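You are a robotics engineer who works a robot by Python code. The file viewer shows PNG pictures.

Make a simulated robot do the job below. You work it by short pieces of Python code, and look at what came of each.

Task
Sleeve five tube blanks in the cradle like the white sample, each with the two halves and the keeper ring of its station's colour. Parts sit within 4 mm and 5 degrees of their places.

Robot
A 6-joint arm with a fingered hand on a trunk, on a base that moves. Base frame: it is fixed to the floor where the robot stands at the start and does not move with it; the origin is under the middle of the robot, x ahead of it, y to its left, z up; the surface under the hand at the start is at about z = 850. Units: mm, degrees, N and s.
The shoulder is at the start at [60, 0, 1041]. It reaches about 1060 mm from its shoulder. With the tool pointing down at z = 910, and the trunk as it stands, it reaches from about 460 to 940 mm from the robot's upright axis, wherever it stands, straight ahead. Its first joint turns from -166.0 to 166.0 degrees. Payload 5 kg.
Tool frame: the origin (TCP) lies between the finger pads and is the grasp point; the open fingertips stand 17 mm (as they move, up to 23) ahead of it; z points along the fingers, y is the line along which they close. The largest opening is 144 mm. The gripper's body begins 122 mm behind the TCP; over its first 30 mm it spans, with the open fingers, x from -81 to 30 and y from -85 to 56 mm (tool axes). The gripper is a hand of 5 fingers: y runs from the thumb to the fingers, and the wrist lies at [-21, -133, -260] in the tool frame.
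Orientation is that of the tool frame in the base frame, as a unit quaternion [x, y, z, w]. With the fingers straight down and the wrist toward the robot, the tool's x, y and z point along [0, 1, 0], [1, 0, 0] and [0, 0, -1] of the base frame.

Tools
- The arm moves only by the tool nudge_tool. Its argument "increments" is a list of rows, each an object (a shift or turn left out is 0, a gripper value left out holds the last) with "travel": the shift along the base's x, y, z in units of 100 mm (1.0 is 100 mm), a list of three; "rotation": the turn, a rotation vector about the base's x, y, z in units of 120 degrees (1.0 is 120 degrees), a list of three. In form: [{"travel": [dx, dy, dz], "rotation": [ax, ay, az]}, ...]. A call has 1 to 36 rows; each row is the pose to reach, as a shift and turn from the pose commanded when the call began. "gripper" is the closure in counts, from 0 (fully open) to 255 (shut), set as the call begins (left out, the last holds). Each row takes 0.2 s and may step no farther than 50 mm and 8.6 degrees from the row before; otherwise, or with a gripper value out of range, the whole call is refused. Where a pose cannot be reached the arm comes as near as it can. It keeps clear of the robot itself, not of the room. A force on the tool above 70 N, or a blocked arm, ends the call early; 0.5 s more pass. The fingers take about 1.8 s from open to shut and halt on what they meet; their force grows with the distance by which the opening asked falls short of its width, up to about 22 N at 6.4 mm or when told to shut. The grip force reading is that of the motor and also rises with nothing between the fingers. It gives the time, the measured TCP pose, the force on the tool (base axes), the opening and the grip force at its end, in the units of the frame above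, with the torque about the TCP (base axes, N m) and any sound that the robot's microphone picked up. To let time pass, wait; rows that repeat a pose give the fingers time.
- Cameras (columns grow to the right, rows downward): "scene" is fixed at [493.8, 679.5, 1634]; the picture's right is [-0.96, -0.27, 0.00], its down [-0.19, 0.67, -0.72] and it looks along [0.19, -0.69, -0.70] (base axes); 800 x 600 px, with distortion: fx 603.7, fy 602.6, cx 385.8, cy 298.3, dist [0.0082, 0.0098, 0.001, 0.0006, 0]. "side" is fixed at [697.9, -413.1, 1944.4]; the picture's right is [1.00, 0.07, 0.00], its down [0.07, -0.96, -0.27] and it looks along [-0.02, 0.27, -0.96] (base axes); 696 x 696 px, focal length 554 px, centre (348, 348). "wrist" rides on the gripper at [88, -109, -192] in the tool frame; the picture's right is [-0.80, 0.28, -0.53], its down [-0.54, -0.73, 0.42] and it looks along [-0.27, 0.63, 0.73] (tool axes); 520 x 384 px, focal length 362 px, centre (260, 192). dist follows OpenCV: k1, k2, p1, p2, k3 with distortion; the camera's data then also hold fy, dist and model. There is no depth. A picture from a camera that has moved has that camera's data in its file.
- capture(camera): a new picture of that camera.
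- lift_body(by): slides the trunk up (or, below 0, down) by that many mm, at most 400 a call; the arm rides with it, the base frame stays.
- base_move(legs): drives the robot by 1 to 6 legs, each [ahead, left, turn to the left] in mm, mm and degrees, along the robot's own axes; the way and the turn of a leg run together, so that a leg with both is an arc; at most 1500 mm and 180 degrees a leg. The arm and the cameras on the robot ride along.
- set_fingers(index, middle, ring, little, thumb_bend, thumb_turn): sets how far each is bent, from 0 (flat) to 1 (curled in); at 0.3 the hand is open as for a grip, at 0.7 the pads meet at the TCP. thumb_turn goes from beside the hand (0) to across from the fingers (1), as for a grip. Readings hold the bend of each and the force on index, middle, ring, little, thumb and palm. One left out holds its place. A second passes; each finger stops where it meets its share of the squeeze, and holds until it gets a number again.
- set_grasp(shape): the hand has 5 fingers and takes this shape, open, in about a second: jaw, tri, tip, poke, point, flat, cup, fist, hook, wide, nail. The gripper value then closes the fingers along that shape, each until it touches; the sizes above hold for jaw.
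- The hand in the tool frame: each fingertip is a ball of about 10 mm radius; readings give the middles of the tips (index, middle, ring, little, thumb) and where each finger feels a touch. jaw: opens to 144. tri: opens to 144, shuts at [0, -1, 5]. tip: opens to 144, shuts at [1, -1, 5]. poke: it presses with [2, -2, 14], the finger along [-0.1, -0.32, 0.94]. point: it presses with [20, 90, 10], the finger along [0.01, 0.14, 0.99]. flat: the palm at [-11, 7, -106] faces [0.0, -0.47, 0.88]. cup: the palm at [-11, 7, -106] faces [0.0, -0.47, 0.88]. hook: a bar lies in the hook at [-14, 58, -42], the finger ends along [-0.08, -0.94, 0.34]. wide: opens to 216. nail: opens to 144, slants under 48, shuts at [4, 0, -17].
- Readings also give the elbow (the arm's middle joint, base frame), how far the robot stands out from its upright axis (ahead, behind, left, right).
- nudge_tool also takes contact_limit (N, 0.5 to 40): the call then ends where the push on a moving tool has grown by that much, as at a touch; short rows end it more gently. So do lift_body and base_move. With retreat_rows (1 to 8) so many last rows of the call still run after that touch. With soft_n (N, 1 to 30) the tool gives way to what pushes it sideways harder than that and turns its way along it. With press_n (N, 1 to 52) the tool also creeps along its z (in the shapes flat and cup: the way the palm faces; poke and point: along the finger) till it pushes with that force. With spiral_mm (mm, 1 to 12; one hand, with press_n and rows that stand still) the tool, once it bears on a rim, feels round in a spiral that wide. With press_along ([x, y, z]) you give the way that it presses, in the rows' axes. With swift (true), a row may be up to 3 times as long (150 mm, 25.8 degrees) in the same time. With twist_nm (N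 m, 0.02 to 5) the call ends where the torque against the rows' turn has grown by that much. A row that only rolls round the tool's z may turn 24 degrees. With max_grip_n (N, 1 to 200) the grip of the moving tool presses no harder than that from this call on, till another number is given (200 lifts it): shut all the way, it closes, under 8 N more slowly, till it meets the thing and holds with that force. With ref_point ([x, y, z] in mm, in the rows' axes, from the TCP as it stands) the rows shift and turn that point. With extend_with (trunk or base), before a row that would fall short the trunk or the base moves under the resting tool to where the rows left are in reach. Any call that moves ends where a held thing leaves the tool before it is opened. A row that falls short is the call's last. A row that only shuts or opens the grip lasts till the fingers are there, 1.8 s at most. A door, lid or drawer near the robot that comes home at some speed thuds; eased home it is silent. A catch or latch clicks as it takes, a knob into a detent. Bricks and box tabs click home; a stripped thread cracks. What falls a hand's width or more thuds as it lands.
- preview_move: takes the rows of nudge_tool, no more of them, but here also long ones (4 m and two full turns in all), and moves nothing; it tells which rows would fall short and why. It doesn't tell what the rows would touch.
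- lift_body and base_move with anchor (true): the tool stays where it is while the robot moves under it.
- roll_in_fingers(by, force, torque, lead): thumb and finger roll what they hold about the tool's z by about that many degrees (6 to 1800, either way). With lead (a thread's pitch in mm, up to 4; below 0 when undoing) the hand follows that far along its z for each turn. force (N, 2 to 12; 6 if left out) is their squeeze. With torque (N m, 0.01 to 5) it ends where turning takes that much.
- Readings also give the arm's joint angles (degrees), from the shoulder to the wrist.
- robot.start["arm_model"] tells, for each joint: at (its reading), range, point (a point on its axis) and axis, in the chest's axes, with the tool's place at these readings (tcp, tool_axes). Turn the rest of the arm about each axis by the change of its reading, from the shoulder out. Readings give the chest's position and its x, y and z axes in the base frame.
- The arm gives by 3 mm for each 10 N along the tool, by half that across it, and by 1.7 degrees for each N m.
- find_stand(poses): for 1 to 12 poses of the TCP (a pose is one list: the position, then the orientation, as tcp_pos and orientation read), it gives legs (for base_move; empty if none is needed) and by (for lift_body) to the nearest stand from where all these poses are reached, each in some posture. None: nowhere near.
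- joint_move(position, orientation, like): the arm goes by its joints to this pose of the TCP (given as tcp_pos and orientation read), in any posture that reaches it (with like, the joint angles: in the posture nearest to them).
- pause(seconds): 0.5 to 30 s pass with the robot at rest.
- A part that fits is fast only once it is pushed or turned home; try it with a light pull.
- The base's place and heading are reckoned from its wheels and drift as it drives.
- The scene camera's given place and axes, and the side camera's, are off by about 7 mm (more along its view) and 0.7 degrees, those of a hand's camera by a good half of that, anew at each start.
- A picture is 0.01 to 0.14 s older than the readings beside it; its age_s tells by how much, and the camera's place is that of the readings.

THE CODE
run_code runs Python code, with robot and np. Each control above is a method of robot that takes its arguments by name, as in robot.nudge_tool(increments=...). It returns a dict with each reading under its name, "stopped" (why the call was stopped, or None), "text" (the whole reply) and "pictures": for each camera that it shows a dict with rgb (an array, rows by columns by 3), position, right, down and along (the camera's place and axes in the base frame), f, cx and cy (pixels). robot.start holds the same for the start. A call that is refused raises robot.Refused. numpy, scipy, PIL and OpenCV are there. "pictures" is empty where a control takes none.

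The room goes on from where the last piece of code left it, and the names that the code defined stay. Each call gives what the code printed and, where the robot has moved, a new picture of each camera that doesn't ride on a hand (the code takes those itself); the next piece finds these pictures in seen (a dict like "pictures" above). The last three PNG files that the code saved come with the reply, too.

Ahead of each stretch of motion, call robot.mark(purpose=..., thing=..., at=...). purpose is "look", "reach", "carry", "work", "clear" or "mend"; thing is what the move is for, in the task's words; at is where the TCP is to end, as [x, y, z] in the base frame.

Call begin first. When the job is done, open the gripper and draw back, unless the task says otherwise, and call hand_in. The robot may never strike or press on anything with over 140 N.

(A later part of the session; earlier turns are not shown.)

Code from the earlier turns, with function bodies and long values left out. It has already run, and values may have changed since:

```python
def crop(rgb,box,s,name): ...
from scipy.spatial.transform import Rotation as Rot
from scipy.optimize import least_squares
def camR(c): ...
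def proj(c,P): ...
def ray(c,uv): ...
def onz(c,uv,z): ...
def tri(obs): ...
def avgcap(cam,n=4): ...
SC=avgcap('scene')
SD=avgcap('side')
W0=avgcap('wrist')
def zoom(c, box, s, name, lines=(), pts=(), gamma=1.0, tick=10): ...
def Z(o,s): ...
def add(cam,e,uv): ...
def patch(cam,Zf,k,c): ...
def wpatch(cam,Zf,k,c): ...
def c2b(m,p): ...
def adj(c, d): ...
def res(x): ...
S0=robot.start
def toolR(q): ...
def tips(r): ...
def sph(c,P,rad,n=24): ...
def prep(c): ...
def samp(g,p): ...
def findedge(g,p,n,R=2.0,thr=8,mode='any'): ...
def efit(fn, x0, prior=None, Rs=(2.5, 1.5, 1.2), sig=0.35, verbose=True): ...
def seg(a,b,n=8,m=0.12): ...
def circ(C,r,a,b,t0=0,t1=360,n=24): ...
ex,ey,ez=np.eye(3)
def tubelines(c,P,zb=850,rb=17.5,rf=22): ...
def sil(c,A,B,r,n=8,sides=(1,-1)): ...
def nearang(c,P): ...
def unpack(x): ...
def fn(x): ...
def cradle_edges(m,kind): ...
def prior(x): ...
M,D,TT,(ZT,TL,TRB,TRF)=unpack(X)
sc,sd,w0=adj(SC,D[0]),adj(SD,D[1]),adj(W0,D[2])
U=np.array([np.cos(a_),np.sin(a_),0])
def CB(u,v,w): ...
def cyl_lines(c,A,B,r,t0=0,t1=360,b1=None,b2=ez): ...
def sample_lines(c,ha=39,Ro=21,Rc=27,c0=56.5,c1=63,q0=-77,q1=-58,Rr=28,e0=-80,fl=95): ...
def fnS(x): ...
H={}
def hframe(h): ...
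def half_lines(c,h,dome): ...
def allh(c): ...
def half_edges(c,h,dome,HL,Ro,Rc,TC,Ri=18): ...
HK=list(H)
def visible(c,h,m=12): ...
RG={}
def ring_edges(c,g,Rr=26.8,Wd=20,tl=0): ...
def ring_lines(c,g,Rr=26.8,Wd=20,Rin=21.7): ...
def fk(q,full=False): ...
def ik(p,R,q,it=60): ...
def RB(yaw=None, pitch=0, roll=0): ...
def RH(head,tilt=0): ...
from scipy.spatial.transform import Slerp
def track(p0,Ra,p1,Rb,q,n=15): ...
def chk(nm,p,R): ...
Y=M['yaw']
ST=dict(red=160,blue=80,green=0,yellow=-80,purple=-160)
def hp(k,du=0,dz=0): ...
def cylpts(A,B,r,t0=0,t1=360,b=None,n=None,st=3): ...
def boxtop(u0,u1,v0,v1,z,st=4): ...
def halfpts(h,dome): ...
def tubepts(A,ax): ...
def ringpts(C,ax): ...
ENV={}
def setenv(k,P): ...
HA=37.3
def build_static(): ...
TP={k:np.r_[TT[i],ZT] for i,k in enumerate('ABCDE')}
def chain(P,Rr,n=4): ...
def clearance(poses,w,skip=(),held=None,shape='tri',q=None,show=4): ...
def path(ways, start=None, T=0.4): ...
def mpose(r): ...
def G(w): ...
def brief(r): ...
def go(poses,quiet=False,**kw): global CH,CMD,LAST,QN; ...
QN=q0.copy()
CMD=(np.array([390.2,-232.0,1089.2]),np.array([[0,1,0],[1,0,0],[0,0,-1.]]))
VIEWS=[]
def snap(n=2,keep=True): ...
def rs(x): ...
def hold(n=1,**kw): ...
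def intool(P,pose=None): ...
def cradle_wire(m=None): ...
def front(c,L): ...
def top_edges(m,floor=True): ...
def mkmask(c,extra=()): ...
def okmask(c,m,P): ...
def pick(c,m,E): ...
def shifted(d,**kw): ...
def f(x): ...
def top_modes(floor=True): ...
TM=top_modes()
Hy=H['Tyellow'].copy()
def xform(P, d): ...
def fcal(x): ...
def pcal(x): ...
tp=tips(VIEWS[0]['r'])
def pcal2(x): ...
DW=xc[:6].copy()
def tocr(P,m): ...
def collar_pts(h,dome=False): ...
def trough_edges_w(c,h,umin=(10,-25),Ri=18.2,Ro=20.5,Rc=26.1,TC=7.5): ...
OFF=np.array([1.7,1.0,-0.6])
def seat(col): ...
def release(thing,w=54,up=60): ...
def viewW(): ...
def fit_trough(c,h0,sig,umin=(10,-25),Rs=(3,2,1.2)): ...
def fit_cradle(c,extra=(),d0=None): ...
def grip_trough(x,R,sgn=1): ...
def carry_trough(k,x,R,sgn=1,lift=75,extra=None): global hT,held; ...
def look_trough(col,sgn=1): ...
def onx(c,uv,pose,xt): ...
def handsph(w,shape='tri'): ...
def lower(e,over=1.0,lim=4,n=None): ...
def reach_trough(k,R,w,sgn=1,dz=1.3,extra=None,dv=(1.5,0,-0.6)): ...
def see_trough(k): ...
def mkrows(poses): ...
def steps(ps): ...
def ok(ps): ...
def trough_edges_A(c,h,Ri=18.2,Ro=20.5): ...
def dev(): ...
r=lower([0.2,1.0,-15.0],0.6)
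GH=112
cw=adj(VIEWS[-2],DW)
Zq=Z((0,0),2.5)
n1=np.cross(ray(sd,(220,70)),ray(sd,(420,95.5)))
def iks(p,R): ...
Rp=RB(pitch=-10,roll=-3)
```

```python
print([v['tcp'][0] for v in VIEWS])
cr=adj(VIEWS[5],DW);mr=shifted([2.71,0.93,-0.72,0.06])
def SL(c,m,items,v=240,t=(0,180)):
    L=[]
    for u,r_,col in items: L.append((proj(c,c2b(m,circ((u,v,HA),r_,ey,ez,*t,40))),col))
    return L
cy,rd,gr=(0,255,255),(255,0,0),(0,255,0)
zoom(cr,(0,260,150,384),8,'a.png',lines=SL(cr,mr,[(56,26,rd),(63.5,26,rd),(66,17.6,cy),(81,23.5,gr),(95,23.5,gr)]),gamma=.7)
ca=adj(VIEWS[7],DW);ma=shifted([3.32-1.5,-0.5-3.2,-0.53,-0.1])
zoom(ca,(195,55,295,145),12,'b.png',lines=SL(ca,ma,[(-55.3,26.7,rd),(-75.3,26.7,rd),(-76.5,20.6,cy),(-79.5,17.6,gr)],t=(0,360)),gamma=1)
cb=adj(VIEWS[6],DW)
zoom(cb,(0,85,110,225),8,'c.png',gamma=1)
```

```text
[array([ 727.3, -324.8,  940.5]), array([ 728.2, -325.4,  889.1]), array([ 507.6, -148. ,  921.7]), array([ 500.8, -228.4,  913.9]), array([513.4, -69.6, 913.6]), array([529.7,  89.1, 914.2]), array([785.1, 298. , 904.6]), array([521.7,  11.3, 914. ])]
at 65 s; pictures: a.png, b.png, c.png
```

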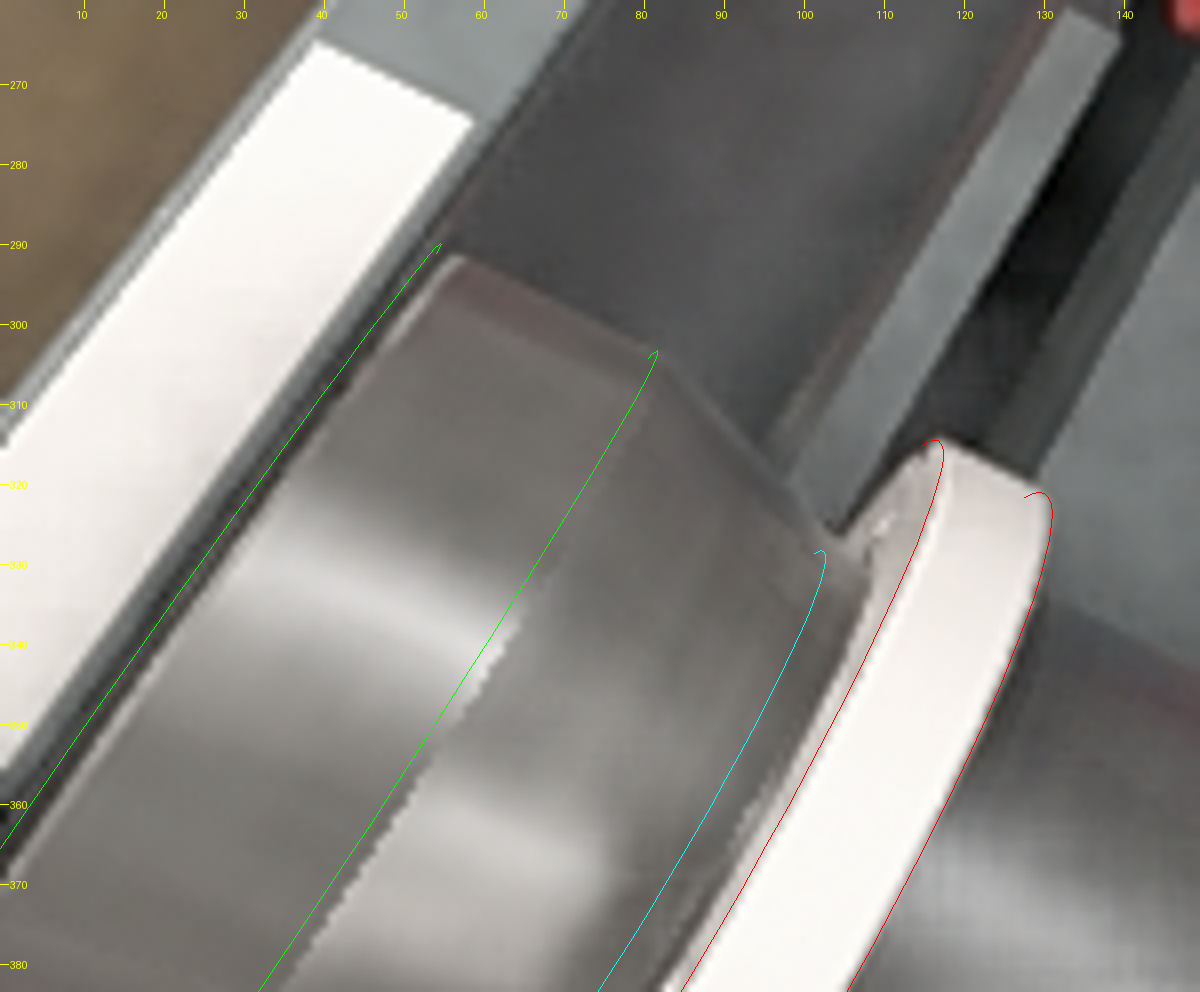

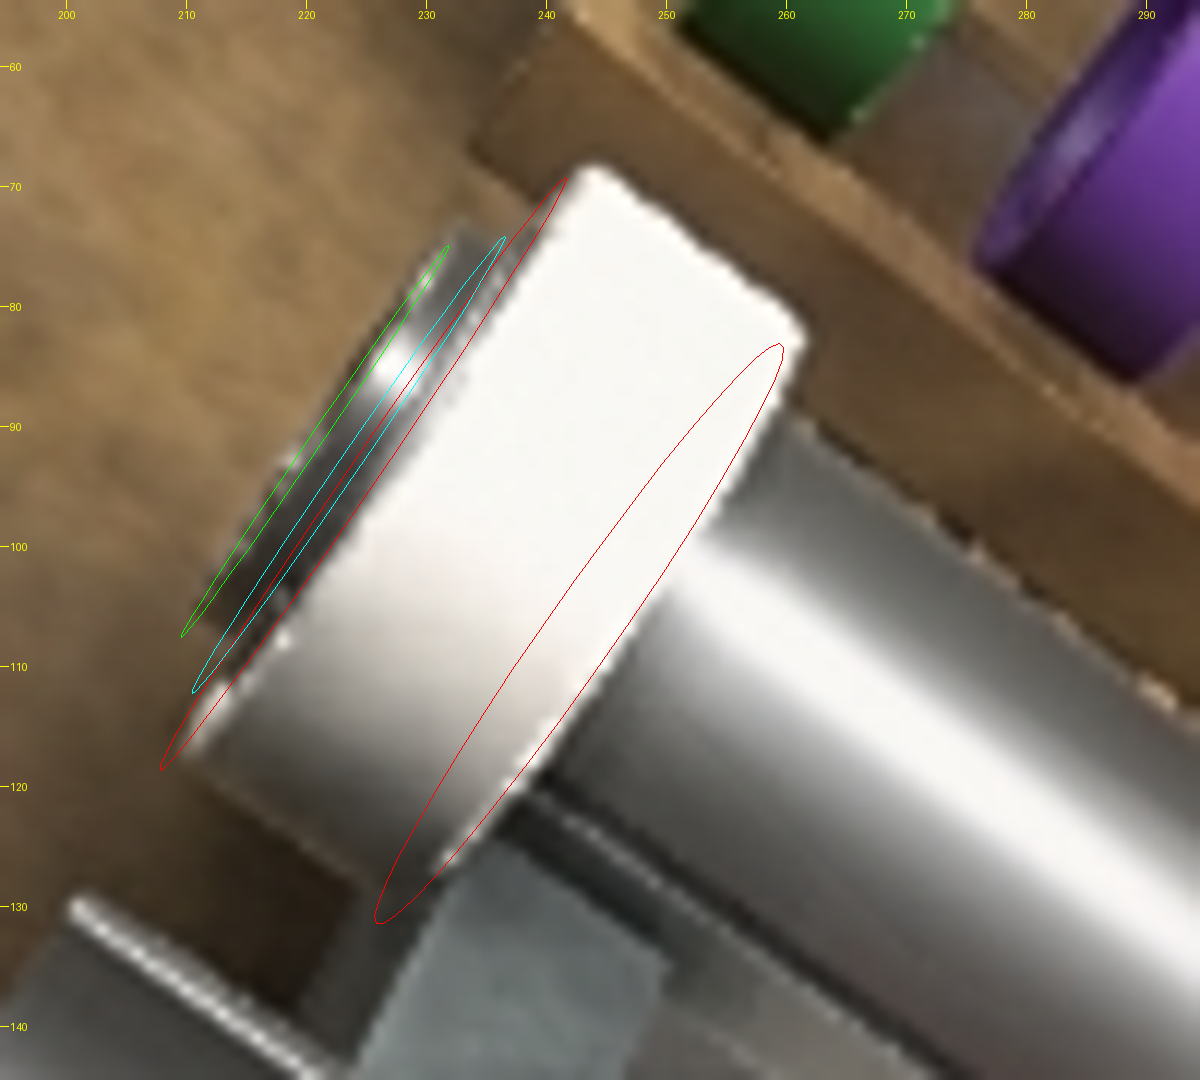

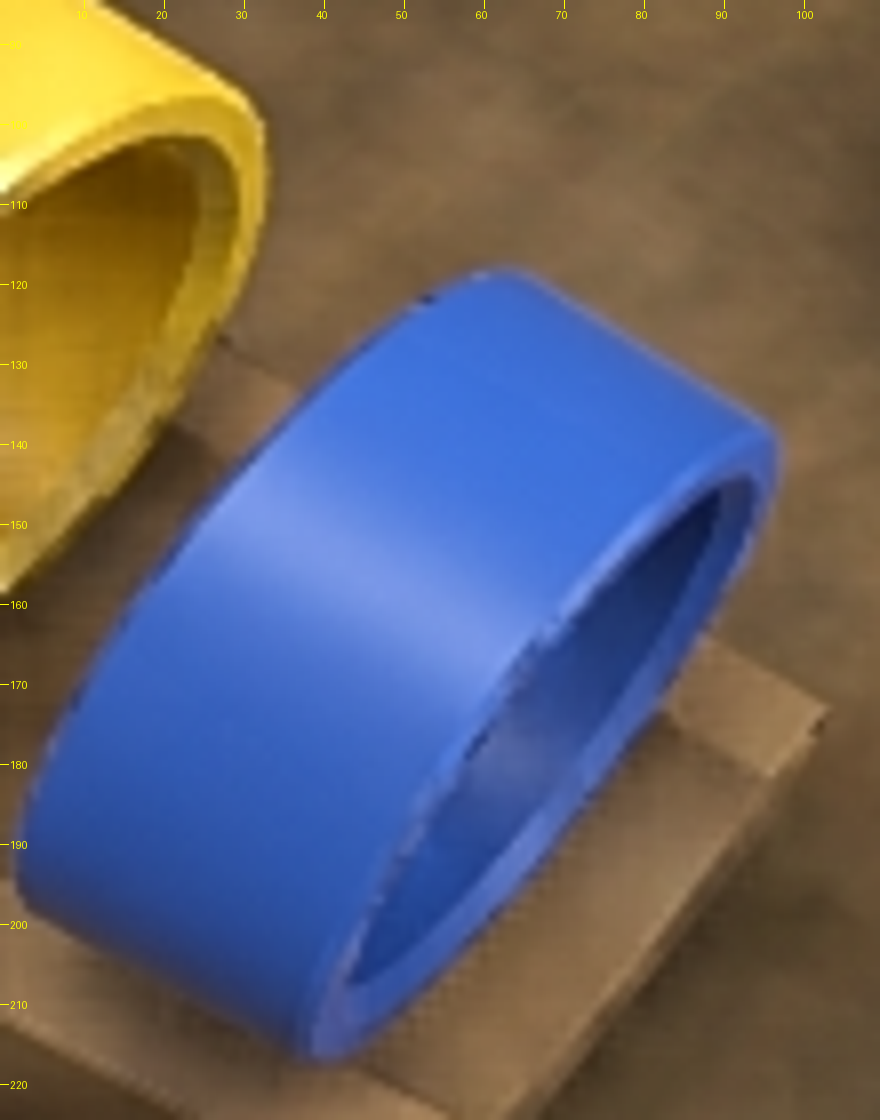

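```python
NOM=np.array([88.0,-108.9,-191.5])
W0['tcp']=mpose(S0)
def smoothcam(v):
    p,R=v['tcp'];c=dict(v);c['position']=0.5*(v['position']+p+R@NOM);return c
CAL=[]
def addview(v,dloc,extra=(),floor=True,rings=False,tubes=''):
    c=adj(v,DW);mk=mkmask(c,extra);m=shifted(dloc);E=top_edges(m);sl=pick(c,mk,E)
    if not floor: sl=[(i,o) for i,o in sl if not(TM[i]=='sat' and len(o)==6)]
    # freeze the edge points found with the local fit
    items=[]
    for i,o in sl: items.append((top_edges(M)[i][o],TM[i]))
    T=[]
    for P,mode in items:
        p=proj(c,xform(P,dloc));t=np.gradient(p,axis=0);t/=np.linalg.norm(t,axis=1)[:,None];n=np.stack([t[:,1],-t[:,0]],1)
        q,ok_=findedge(prep(c),p,n,1.5,mode=mode);T.append((P[ok_],q[ok_],n[ok_]))
    CAL.append([smoothcam(v),np.vstack([t[0] for t in T]),np.vstack([t[1] for t in T]),np.vstack([t[2] for t in T])])
def placed(cols,d): return [halfpts(seat(k)+np.r_[d[:3],0,0,0],False)[::5] for k in cols]
def heldw(v,sg=1): p,R=v['tcp'];return halfpts([*(p-6.3*U+[0,0,-1.5]),Y,0,0],False)[::5]
sam=np.vstack([cylpts(CB(-80,240,HA),CB(95,240,HA),27)])[::5]
c=adj(W0,DW);d,_=fit_cradle(c,[],np.r_[1.6,-.2,-.5,0]);addview(W0,d,floor=False)
for j,cols in((2,[]),(3,['yellow']),(4,['yellow','purple']),(5,['yellow','purple','green']),(7,['red','green'])):
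    v=VIEWS[j];c=adj(v,DW);ex_=[heldw(v),sam]+placed(cols,OFF)
    d,_=fit_cradle(c,ex_,np.r_[OFF,0] if j<7 else np.array([3.3,-.5,-.5,-.1]));addview(v,d,ex_);print(j,d.round(2).tolist())
# rings in the two turned views
def addedges(v,fnE,x0,sig):
    c=adj(v,DW)
    x,_=efit(lambda x:[(c,xform(P,[*x,0]),m_) for _,P,m_ in fnE(c)],x0,lambda x:(x-x0)/sig,Rs=(4,2,1.2),verbose=False);T=[]
    for _,P,mode in fnE(c):
        p=proj(c,xform(P,[*x,0]));t=np.gradient(p,axis=0);t/=np.linalg.norm(t,axis=1)[:,None];n=np.stack([t[:,1],-t[:,0]],1)
        q,ok_=findedge(prep(c),p,n,1.5,mode=mode);T.append((P[ok_],q[ok_],n[ok_]))
    print('local',x.round(2).tolist());return [np.vstack([t[i] for t in T]) for i in range(3)]
e7=addedges(VIEWS[7],lambda c:sum([ring_edges(c,RG[k],26.6,20) for k in('green','purple','red','yellow')],[]),np.array([1.5,-4,-.5]),[3,3,.3])
for i in range(3): CAL[-1][i+1]=np.vstack([CAL[-1][i+1],e7[i]])
def E6(c):
    a=nearang(c,TP['A'])
    return ring_edges(c,RG['blue'],26.6,20)+[(c,e,'any') for e in sil(c,TP['A']+[0,0,5],TP['A']+[0,0,70],17.6)]+[(c,circ(TP['A'],17.6,ex,ey,a-70,a+70,10),'any')]+trough_edges_A(c,H['Tblue'])
CAL.append([smoothcam(VIEWS[6])]+addedges(VIEWS[6],E6,np.array([3.8,-1,-.5]),[3,3,.3]))
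CAL.append([smoothcam(VIEWS[0])]+addedges(VIEWS[0],lambda c:trough_edges_w(c,Hy,(0,-45)),np.array([1.5,1,-.5]),[3,3,.3]))
def rcal(x):
    dc,ds=x[:6],x[6:10];r=[dc/[2.4,2.4,4,.3,.3,.3],ds/[4,4,4,.3]]
    for j,(v,P,q,n) in enumerate(CAL):
        e=x[10+6*j:16+6*j];c=adj(adj(v,dc),e);r+=[((proj(c,xform(P,ds))-q)*n).sum(1)/0.5,e/[.5,.5,.5,.08,.08,.08]]
    v=VIEWS[0];p,R=v['tcp'];c=dict(v);c['position']=p+R@NOM;c=adj(c,dc)
    r.append(((proj(c,tp[:2])-np.array([(256.8,220.7),(284.3,239)]))/0.9).ravel())
    return np.concatenate(r)
s=least_squares(rcal,np.r_[DW,OFF,0,np.zeros(6*len(CAL))],loss='soft_l1')
print('cam',s.x[:6].round(2).tolist(),'scene',s.x[6:10].round(2).tolist());print(s.x[10:].reshape(-1,6).round(2).tolist());print(s.fun[-4:]*.9,np.median(np.abs(s.fun))*.5)
print(np.sqrt(np.diag(np.linalg.inv(s.jac.T@s.jac)))[:10].round(2).tolist())
```

```text
2 [1.8, 1.05, -0.61, 0.02]
3 [1.37, 1.33, 0.14, 0.02]
4 [1.24, 1.83, -0.11, -0.06]
5 [2.7, 0.84, -0.83, 0.06]
7 [3.39, -0.37, -0.87, -0.12]
local [3.46, 0.62, 0.34]
local [3.87, -0.74, -0.54]
local [1.19, 0.05, -0.51]
cam [-0.77, -3.83, 2.52, 0.32, -0.05, -0.06] scene [2.39, 0.25, 0.63, -0.18]
[[0.0, -0.05, 0.13, -0.01, 0.0, 0.0], [-0.05, -0.05, -0.09, -0.02, 0.01, -0.06], [0.09, 0.13, 0.2, 0.0, 0.0, -0.02], [-0.56, 0.15, -0.01, -0.08, 0.03, -0.02], [0.51, -0.03, 0.07, -0.01, -0.03, -0.09], [-0.03, -0.06, 0.57, 0.17, 0.02, 0.06], [-0.12, -0.03, -0.56, 0.09, -0.02, 0.14], [0.03, -0.3, -0.27, -0.05, -0.01, 0.02]]
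[-0.2  0.5  0.3 -0.2] 0.1370627147976098
[0.47, 0.42, 0.62, 0.06, 0.06, 0.07, 0.25, 0.27, 0.79, 0.06]
at 65 s; pictures: none, as the robot has not moved
```

```python
DW=s.x[:6].copy();DS=s.x[6:10].copy();Rz=Rot.from_euler('z',DS[3],degrees=True).as_matrix();Morig=dict(M)
for k in H: H[k]=np.r_[xform(H[k][:3],DS),H[k][3]+DS[3],H[k][4:]]
for k in RG: RG[k]=np.r_[xform(RG[k][:3],DS),RG[k][3]+DS[3]]
for k in TP: TP[k]=xform(TP[k],DS)
FIX={}
for nm,c_,d_ in(('scene',SC,D[0]),('side',SD,D[1])):
    c2=adj(c_,d_);FIX[nm]=dict(position=xform(c2['position'],DS),right=Rz@c2['right'],down=Rz@c2['down'],along=Rz@c2['along'])
def fixed(nm,n=3):
    c=avgcap(nm,n);c.update(FIX[nm]);prep(c);return c
M=shifted(DS);Y=M['yaw'];a_=np.radians(Y);U=np.array([np.cos(a_),np.sin(a_),0]);V=np.array([-np.sin(a_),np.cos(a_),0]);OFF=np.zeros(3);HA=36.4;ZT=TP['A'][2]
UVZ=np.array([U,V,ez]).T
build_static()
for k in HK: setenv(k,halfpts(H[k],True) if k[0]=='D' else halfpts(seat(k[1:]),False))
for k in TP: setenv('tube'+k,tubepts(TP[k],ez))
for k in RG: setenv('R'+k,ringpts(RG[k][:3],U))
def viewW():
    v=snap();v['cmd']=CMD;return v,adj(smoothcam(v),DW)
def posik(p,q):
    q=q.copy()
    for _ in range(30):
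        t,Rc,P,A=fk(q,True);e=p-t
        if np.linalg.norm(e)<0.02:break
        J=np.cross(A[:3],t-P[:3]).T;dq=np.degrees(np.linalg.solve(J.T@J+4*np.eye(3),J.T@e));q[:3]+=dq*min(1,10/np.abs(dq).max())
    return q
def jpath(segs,start=None,T=0.4,wmax=40,jmax=75):
    # segs: ('L',p,R,v) straight in space; ('J',p,R,v,like,bulge) wrist joints linear, TCP on an arc
    p,R=CMD if start is None else start[:2];q=ik(p,R,QN if start is None else start[2])[0]
    Q=[q];Vv=[]
    for sg in segs:
        p1=np.array(sg[1],float);R1=R if sg[2] is None else sg[2]
        if sg[0]=='L':
            sl=Slerp([0,1],Rot.from_matrix([R,R1]));n=int(max(np.linalg.norm(p1-p)/8,np.degrees(Rot.from_matrix(R1@R.T).magnitude())/3))+2
            for t in np.linspace(0,1,n)[1:]:
                q,e=ik(p*(1-t)+p1*t,sl(t).as_matrix(),q);assert e<0.5,('ik',e,q);Q.append(q);Vv.append(sg[3])
        else:
            q1,e=ik(p1,R1,sg[4]);assert e<0.5,('ik',e,q1);qa=q.copy();b=np.array(sg[5],float)
            for t in np.linspace(0,1,60)[1:]:
                q=q.copy();q[3:]=qa[3:]*(1-t)+q1[3:]*t;q=posik(p*(1-t)+p1*t+4*t*(1-t)*b,q);Q.append(q);Vv.append(sg[3])
        p,R=p1,R1
    Q=np.array(Q);F=[fk(q) for q in Q];ts=[0]
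    for i in range(len(Q)-1):
        ts.append(ts[-1]+max(np.linalg.norm(F[i+1][0]-F[i][0])/Vv[i],np.degrees(Rot.from_matrix(F[i+1][1]@F[i][1].T).magnitude())/wmax,np.abs(Q[i+1]-Q[i]).max()/jmax,1e-4))
    ts=np.array(ts);n=int(np.ceil((ts[-1]+T)/0.2));ts*=(n*0.2-T)/ts[-1];out=[];QQ=[]
    for i in range(1,n+1):
        tt=np.clip(i*0.2-np.linspace(0,T,15),0,ts[-1]);q=np.array([np.interp(tt,ts,Q[:,j]).mean() for j in range(6)]);out.append(fk(q));QQ.append(q)
    out[-1]=(p,R);return out,np.array(QQ)
def clear2(QQ,w,skip=(),held=None,shape='tri',show=5):
    S=handsph(w,shape);best={}
    Qd=np.vstack([QQ[:1]]+[np.linspace(QQ[i],QQ[i+1],3)[1:] for i in range(len(QQ)-1)])
    for i,q in enumerate(Qd):
        p,R,P,_=fk(q,True)
        A=np.vstack([np.c_[S[:,:3]@R.T+p,S[:,3]],chain([P[4],P[2],P[1]],[55,60,65],8)])
        for k,t in ENV.items():
            if k in skip: continue
            d=t.query(A[:,:3],distance_upper_bound=150)[0]-A[:,3];j=d.argmin()
            if d[j]<best.get(k,(1e9,))[0]: best[k]=(round(float(d[j]),1),i/2,'arm' if j>=len(S) else S[j,:3].round().tolist())
            if held is not None:
                d=t.query(held@R.T+p,distance_upper_bound=100)[0].min()
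                if d<best.get('held-'+k,(1e9,))[0]: best['held-'+k]=(round(float(d),1),i/2)
    print(' rows',len(QQ),'q min',QQ.min(0).round(),'max',QQ.max(0).round(),'| near:',sorted(best.items(),key=lambda a:a[1][0])[:show])
ZTUBE=10;TILT=10
def tubegrasp(k,head,gh=GH):
    R=RH(head,TILT);return TP[k]+[0,0,gh]-R@[0,-1,ZTUBE],R
for head in(-25,-20,-15):
    g,R=tubegrasp('B',head);q,e=ik(g,R,[-63,60,62,-122,143,156]);print(head,q,e)
g,Rt=tubegrasp('B',-18);pre=g-55*Rt[:,2];p0=CMD[0]
ps,QQ=jpath([('L',p0+[0,0,70],None,140),('J',g-110*Rt[:,2]+[0,0,25],Rt,220,[-63,60,62,-122,143,156],[-50,0,50]),('L',pre,Rt,120)],jmax=85)
clear2(QQ,66);ok(ps);print(len(ps))
```

```text
-25 [ -62.6   66.3   51.6 -131.6  156.3  143.2] 0.0005099594161372679
-20 [ -63.3   61.3   61.2 -122.   143.5  156.6] 0.00011145267313352586
-15 [ -64.    56.9   69.5 -116.9  134.1  165.7] 5.157630140345757e-06
 rows 45 q min [ -72.   13.   67. -128.   84. -148.] max [ 17.  58. 110.  20. 157. 157.] | near: [('Tred', (3.6, 0.0, [-12.0, 47.0, 2.0])), ('Tgreen', (5.5, 0.0, [0.0, -48.0, -8.0])), ('Tblue', (10.5, 0.0, [0.0, -44.0, 4.0])), ('cradle', (15.7, 0.0, [12.0, 42.0, 6.0])), ('table', (36.0, 0.0, [0.0, -44.0, 4.0]))]
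  every row is in reach (np.float64(26.3), np.float64(11.49))
45
at 65 s; pictures: scene, side
```

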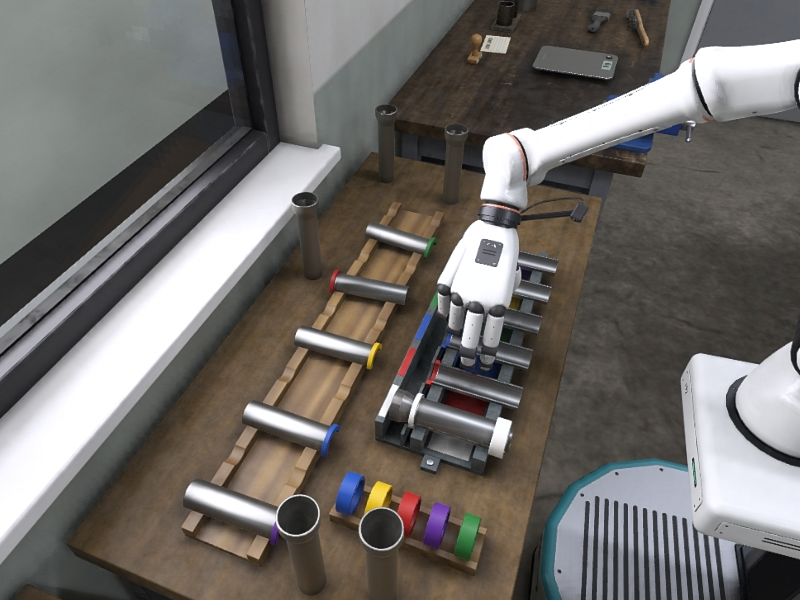

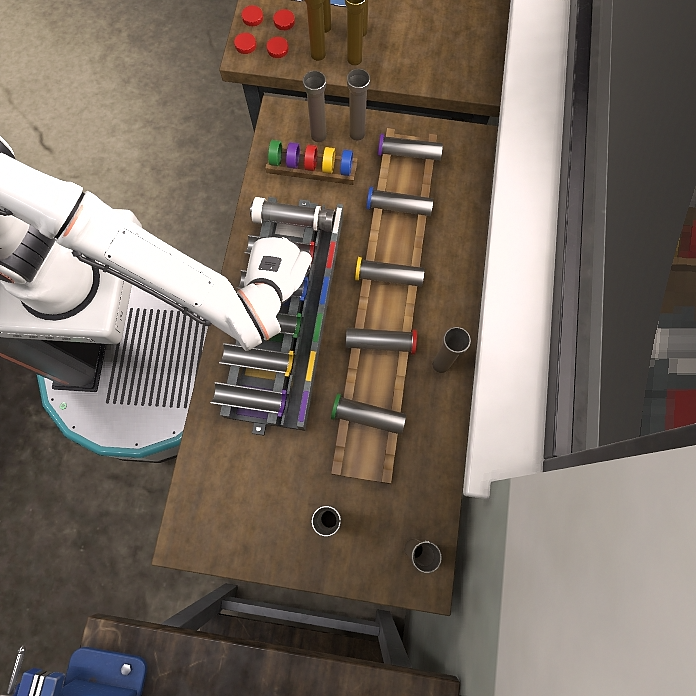

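```python
def tryvia(vias,pe,Re):
    p,R=CMD[0]+[0,0,70],CMD[1];q=ik(p,R,QN)[0];tot=0;Q=[q];em=0
    P=[p]+[v[0] for v in vias]+[pe];Rs=[R]+[v[1] for v in vias]+[Re]
    for i in range(len(P)-1):
        sl=Slerp([0,1],Rot.from_matrix([Rs[i],Rs[i+1]]));tot+=np.degrees(Rot.from_matrix(Rs[i+1]@Rs[i].T).magnitude())
        for t in np.linspace(0,1,25)[1:]:
            q,e=ik(P[i]*(1-t)+P[i+1]*t,sl(t).as_matrix(),q);Q.append(q);em=max(em,e)
    Q=np.array(Q);return round(tot),round(em,1),Q.min(0)[3:].round(),Q.max(0)[3:].round(),round(np.abs(np.diff(Q,axis=0)).max(),1)
g,Rt=tubegrasp('B',-17);pe=g-45*Rt[:,2]+[0,0,10];pm=(CMD[0]+[0,0,70]+pe)/2+[-20,0,50]
for yaw in(60,80,100):
    for pit in(0,20,40):
        for rol in(0,-15,-30):
            print(yaw,pit,rol,tryvia([(pm,RB(yaw,pitch=pit,roll=rol))],pe,Rt))
```

```text
60 0 0 (221, np.float64(0.0), array([-121.,   31., -145.]), array([ 33., 144., 163.]), np.float64(17.1))
60 0 -15 (214, np.float64(0.0), array([-121.,   17., -145.]), array([ 44., 144., 161.]), np.float64(32.3))
60 0 -30 (210, np.float64(0.0), array([-121.,    3., -145.]), array([ 66., 144., 159.]), np.float64(114.9))
60 20 0 (210, np.float64(0.0), array([-121.,   22., -145.]), array([ 45., 144., 168.]), np.float64(21.7))
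60 20 -15 (202, np.float64(0.0), array([-121.,    6., -145.]), array([ 64., 144., 165.]), np.float64(70.9))
60 20 -30 (197, np.float64(576.2), array([  16., -144., -172.]), array([164.,  91.,  93.]), np.float64(161.2))
60 40 0 (203, np.float64(18.6), array([-121.,    7., -145.]), array([ 73., 144., 172.]), np.float64(67.7))
60 40 -15 (194, np.float64(500.4), array([  16., -144., -172.]), array([164.,  91.,  93.]), np.float64(170.2))
60 40 -30 (189, np.float64(501.7), array([  16., -144., -172.]), array([164.,  91.,  93.]), np.float64(180.9))
80 0 0 (214, np.float64(0.0), array([-121.,   32., -145.]), array([ 32., 144., 164.]), np.float64(13.9))
80 0 -15 (206, np.float64(0.0), array([-121.,   16., -145.]), array([ 45., 144., 162.]), np.float64(28.6))
80 0 -30 (201, np.float64(623.2), array([  16., -144., -172.]), array([164.,  91.,  93.]), np.float64(177.7))
80 20 0 (206, np.float64(0.0), array([-121.,   26., -145.]), array([ 41., 144., 170.]), np.float64(18.6))
80 20 -15 (197, np.float64(0.0), array([-121.,    6., -145.]), array([ 64., 144., 168.]), np.float64(53.0))
80 20 -30 (191, np.float64(533.8), array([  16., -144., -172.]), array([164.,  91.,  93.]), np.float64(189.5))
80 40 0 (202, np.float64(55.9), array([  16., -144., -145.]), array([164.,  91.,  93.]), np.float64(16.6))
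80 40 -15 (193, np.float64(702.8), array([  16., -144., -172.]), array([164.,  91.,  93.]), np.float64(213.8))
80 40 -30 (188, np.float64(689.5), array([  16.,   20., -172.]), array([164.,  91., -65.]), np.float64(85.6))
100 0 0 (208, np.float64(0.0), array([-121.,   35., -145.]), array([ 31., 144., 165.]), np.float64(16.1))
100 0 -15 (199, np.float64(0.0), array([-121.,   15., -145.]), array([ 46., 144., 164.]), np.float64(25.8))
100 0 -30 (194, np.float64(689.5), array([  16.,    6., -172.]), array([164.,  91., -65.]), np.float64(56.9))
100 20 0 (202, np.float64(1.2), array([-121.,   11., -145.]), array([ 37., 144., 172.]), np.float64(45.8))
100 20 -15 (193, np.float64(689.5), array([  16.,    4., -172.]), array([164.,  91., -49.]), np.float64(88.3))
100 20 -30 (188, np.float64(689.5), array([  16.,   10., -172.]), array([164.,  91., -65.]), np.float64(65.0))
100 40 0 (203, np.float64(1132.8), array([-120.,   14., -172.]), array([164., 164., -54.]), np.float64(218.1))
100 40 -15 (194, np.float64(689.5), array([  16.,   11., -172.]), array([164.,  91., -65.]), np.float64(60.1))
100 40 -30 (188, np.float64(806.9), array([  16.,   54., -172.]), array([ 164.,  155., -123.]), np.float64(13.5))
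at 65 s; pictures: none, as the robot has not moved
```

```python
DV=np.array([1.0,-0.5,0.3])
def go2(ps,**kw):
    try: return go(ps,**kw)
    except robot.Refused as ex_:
        print('refused:',ex_);h_=len(ps)//2;r=go(ps[:h_],quiet=True,**kw)
        if r['stopped']: return r
        return go(ps[h_:],**kw)
g,Rt=tubegrasp('B',-17);p0=CMD[0];pe=g-60*Rt[:,2]+[0,0,10]-DV
ps,QQ=jpath([('L',p0+[0,0,55],None,150),('L',(p0+[0,0,70]+pe)/2+[-25,0,50],RB(75),220),('L',pe,Rt,220),('L',g-36*Rt[:,2]-DV,Rt,100)],jmax=110,wmax=41)
clear2(QQ,62,show=7)
robot.mark(purpose='reach',thing='tube blank for the red station',at=g.round(1).tolist())
if ok(ps):
    r=go2(ps,gripper=G(62))
    v,c=viewW()
    def tube_lines(c,A,ax):
        return front(c,[e for a_,b_,r_ in((0,146,17.6),(161,174.2,23.5)) for e in sil(c,A+ax*a_,A+ax*b_,r_)])+sum([cyl_lines(c,A+ax*161,A+ax*174.2,23.5,b2=np.cross(ax,[.1,.9,.2])/np.linalg.norm(np.cross(ax,[.1,.9,.2])))[:2]],[])
    zoom(c,(0,0,520,384),2.5,'a.png',lines=tube_lines(c,TP['B'],ez)+tube_lines(c,TP['A'],ez)+[sph(c,p,10) for p in tips(r)],gamma=0.8,tick=20)
```

```text
rows 33 q min [ -69.  -16.   68. -120.   32. -148.] max [ 17.  57. 131.  33. 143. 162.] | near: [('Tred', (5.1, 0.0, [-12.0, 45.0, 2.0])), ('Tgreen', (7.0, 0.0, [0.0, -46.0, -8.0])), ('Tblue', (8.5, 0.0, [0.0, -42.0, 4.0])), ('cradle', (15.8, 0.0, [12.0, 40.0, 6.0])), ('tubeB', (29.0, 32.0, [12.0, 40.0, 6.0])), ('table', (36.7, 0.0, [0.0, -42.0, 4.0])), ('Rgreen', (44.1, 32.0, [-12.0, 61.0, -10.0]))]
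  every row is in reach (np.float64(22.4), np.float64(9.73))
 t 72.1 tcp [536.5 417.5 971.7] dev [ 1.  -0.5  0.8] rot [-0.17, 0.03, 0.04] F [0.1, 0.5, -0.3] Tq [0.0, -0.02, -0.01] w 60.5 gf 0.1 ff [0.0, 0.0, 0.0, 0.1, 0.0, 0.0] stop None
   tips [[12.8, 40.6, 5.0], [-12.5, 40.5, 6.2], [0.1, -42.0, 3.9]] chest z 1041.0 []
at 72 s; pictures: scene, side, a.png
```

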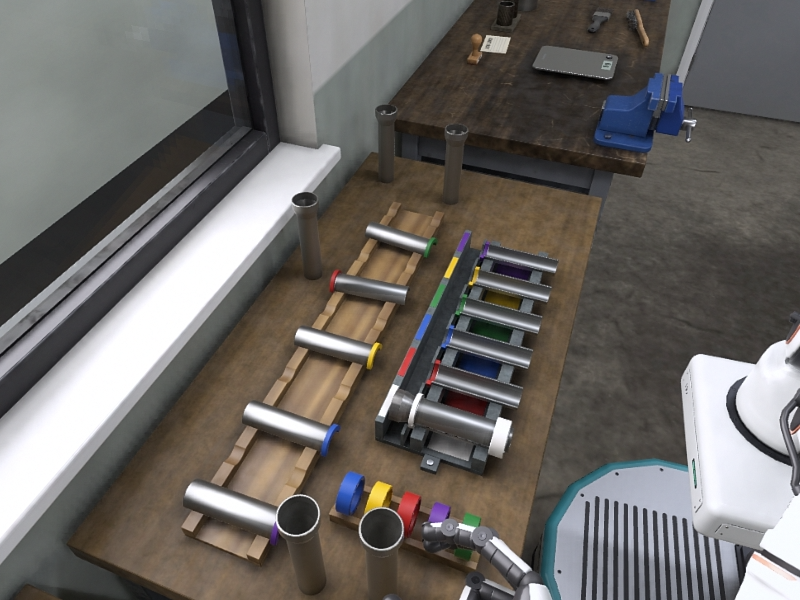

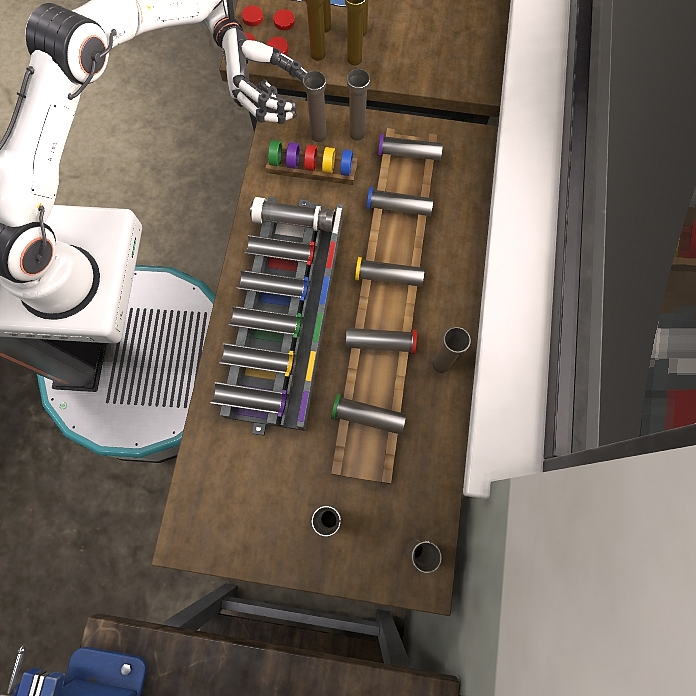

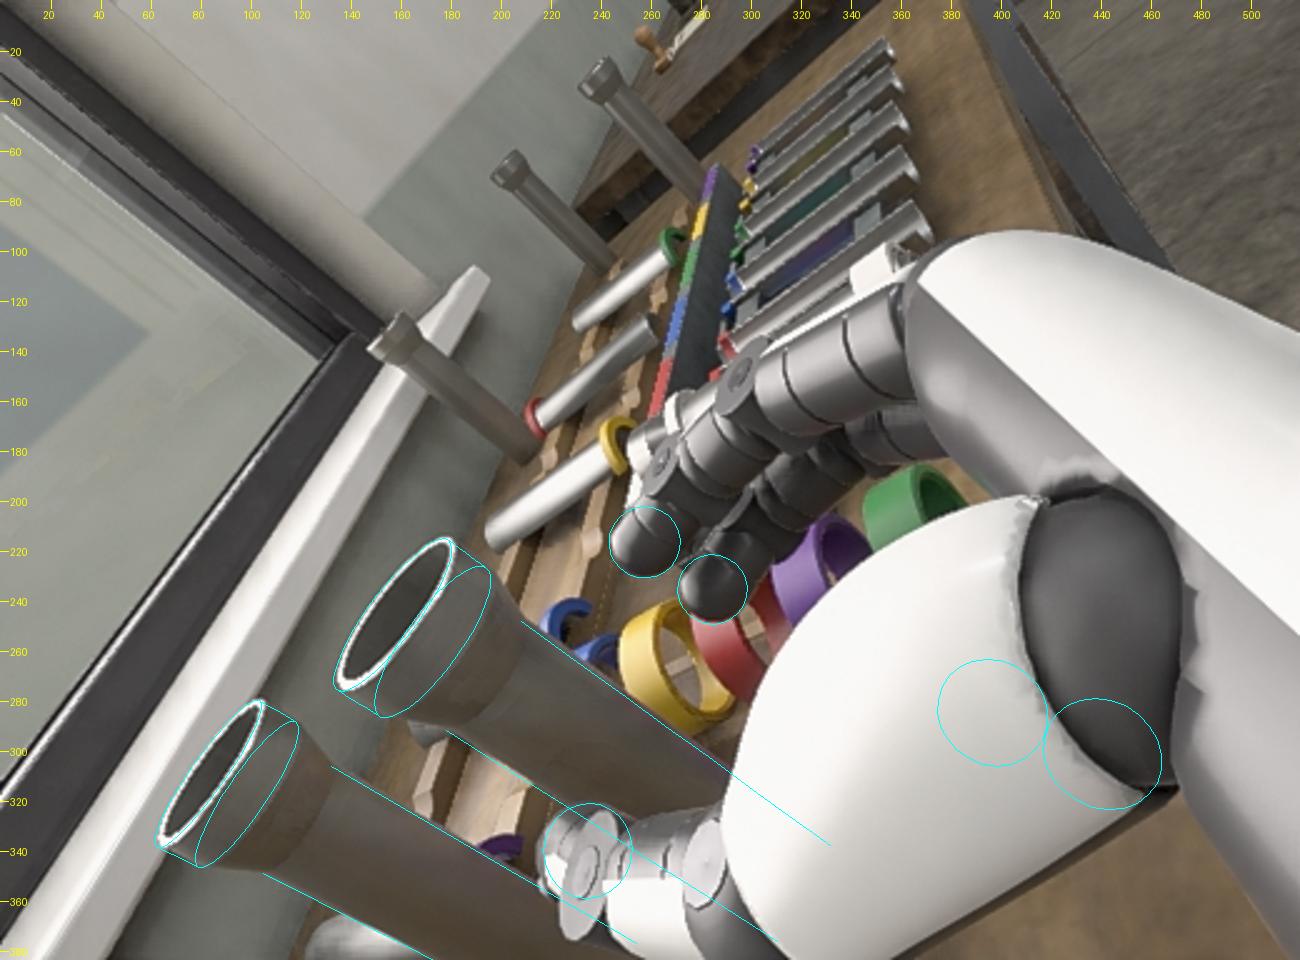

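```python
r=go(path([(g-DV,Rt,70)],T=0.3))
r=hold(gripper=255,max_grip_n=18)
def perp(ax):
    b=np.cross(ax,[.1,.2,.9]) if abs(ax[2])<.9 else np.cross(ax,[1,0,0]);b/=np.linalg.norm(b);return b,np.cross(ax,b)
def tube_edges(c,A,ax,seen=(112,144)):
    out=[(c,e,'any') for e in sil(c,A+ax*seen[0],A+ax*seen[1],17.6,10)]+[(c,e,'any') for e in sil(c,A+ax*162.5,A+ax*173,23.5,5)]
    v_=c['position']-(A+ax*174.2);b=v_-ax*(v_@ax);b/=np.linalg.norm(b);n=np.cross(ax,b)
    if v_@ax>4: out.append((c,circ(A+ax*174.2,22.5,b,n,0,350,36),'ridge'))
    else: out.append((c,circ(A+ax*174.2,23.3,b,n,-70,70,16),'any'))
    return out
def fit_tube(c,A0,ax0,sig=(1.5,1.5,1.5,1.5,1.5),piv=112,Rs=(4,2,1.2)):
    b,n=perp(ax0)
    def un(x):
        ax=ax0+np.radians(x[3])*b+np.radians(x[4])*n;ax/=np.linalg.norm(ax);return A0+ax0*piv+x[:3]-ax*piv,ax
    x,_=efit(lambda x:tube_edges(c,*un(x)),np.zeros(5),lambda x:x/np.array(sig),Rs=Rs,verbose=False);return un(x)
v,c=viewW();A,ax=fit_tube(c,TP['B'],ez);print('tube base',A-TP['B'],ax.round(3).tolist(),'in tool',intool(A+112*ax),(ax@mpose(r)[1]).round(3).tolist())
zoom(c,(100,140,400,384),4,'a.png',lines=[proj(c,e[1]) for e in tube_edges(c,A,ax)],gamma=0.7,tick=20)
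```

```text
t 73.3 tcp [570.5 406.6 964.7] dev [ 1.1 -1.1  0. ] rot [-0.16, 0.12, 0.03] F [-0.6, -0.1, 0.9] Tq [-0.03, -0.03, -0.01] w 60.5 gf 0.1 ff [0.0, 0.0, 0.0, 0.1, 0.0, 0.1] stop None
   tips [[12.8, 40.6, 5.0], [-12.5, 40.5, 6.2], [0.1, -42.0, 3.9]] chest z 1041.1 []
 t 75.0 tcp [570.6 406.6 964.8] dev [ 1.2 -1.1  0.1] rot [-0.08, 0.1, 0.1] F [-0.7, 0.5, -0.9] Tq [0.0, -0.01, -0.04] w 29.1 gf 18.0 ff [4.6, 5.1, 0.1, 0.0, 9.9, 0.0] stop None
   tips [[12.1, 25.4, 6.0], [-12.0, 24.5, 6.7], [-0.1, -26.0, 4.9]] chest z 1041.0 ['touch: [[13.4, 18.2, 5.0], [-11.9, 16.5, 7.1], -, -, [0.1, -18.4, 4.4]]']
tube base [-5.1  1.7  0.7] [0.014, -0.004, 1.0] in tool [ 0.2 -1.6  5.9] [0.987, 0.001, -0.16]
at 75 s; pictures: scene, side, a.png
```

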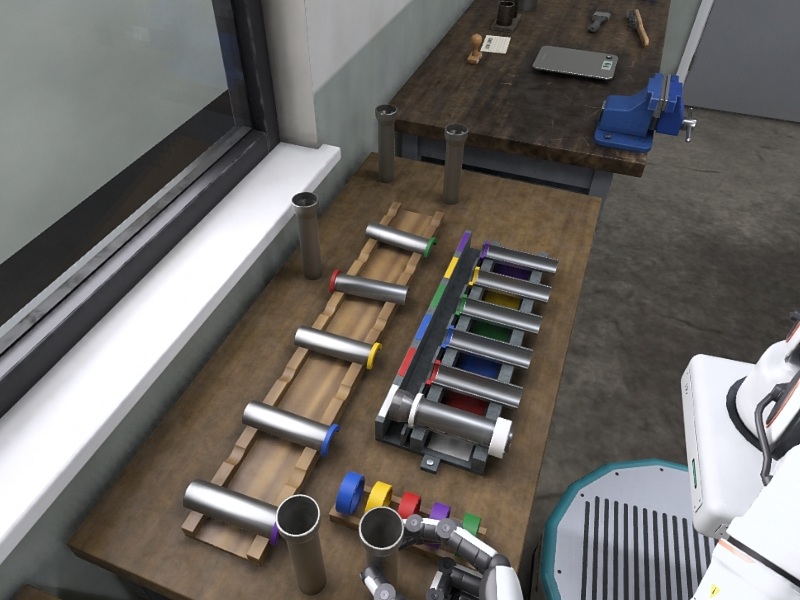

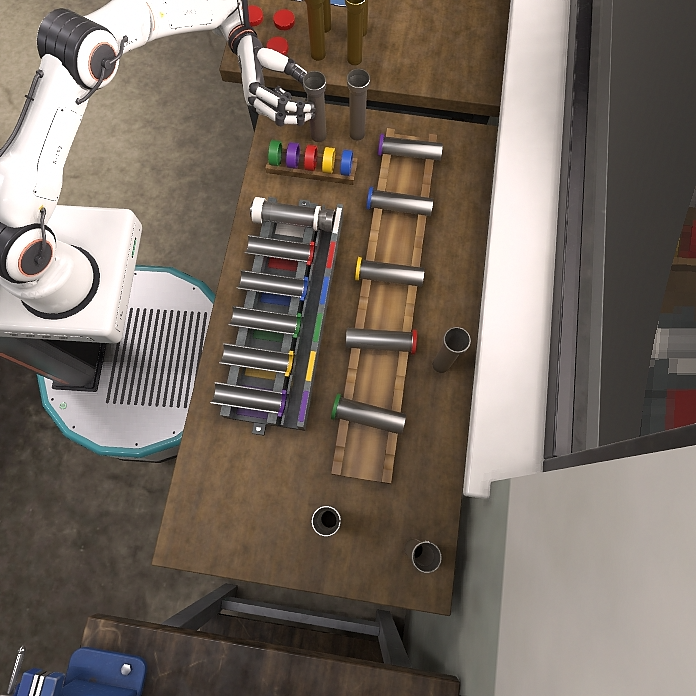

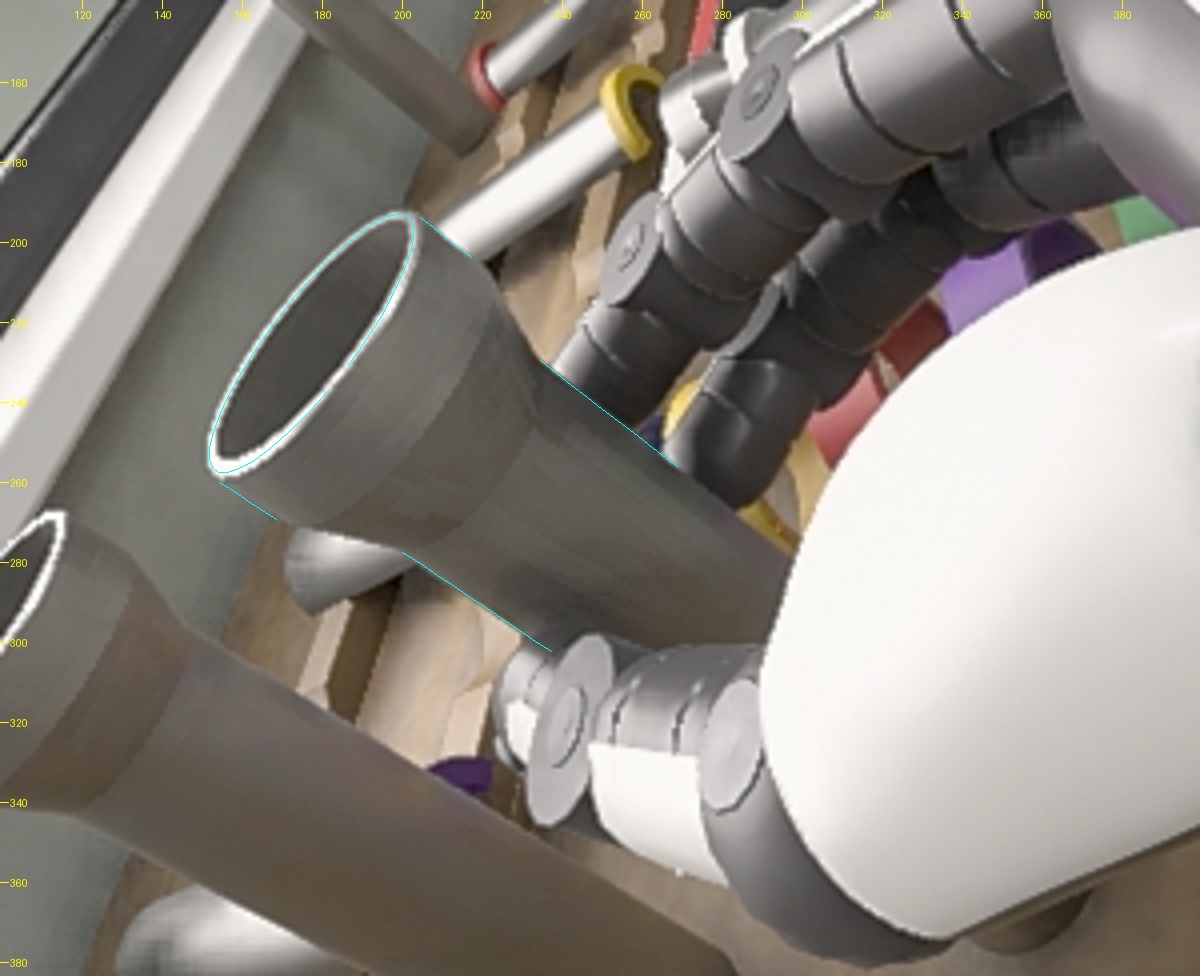

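```python
s2=fixed('scene');d2=fixed('side')
zoom(s2,(340,490,470,600),9,'a.png',lines=[proj(s2,circ(TP['B']+[0,0,174.2],22.4,ex,ey))]+[sph(s2,p,10) for p in tips(r)],gamma=.7)
zoom(d2,(270,50,350,145),10,'b.png',lines=[proj(d2,circ(TP['B']+[0,0,174.2],22.4,ex,ey)),proj(d2,circ(TP['B'],17.6,ex,ey))]+[sph(d2,p,10) for p in tips(r)],gamma=.7)
print(intool(TP['B']+[0,0,112]))
```

```text
[ 0.2 -1.5  9.7]
at 75 s; pictures: a.png, b.png
```

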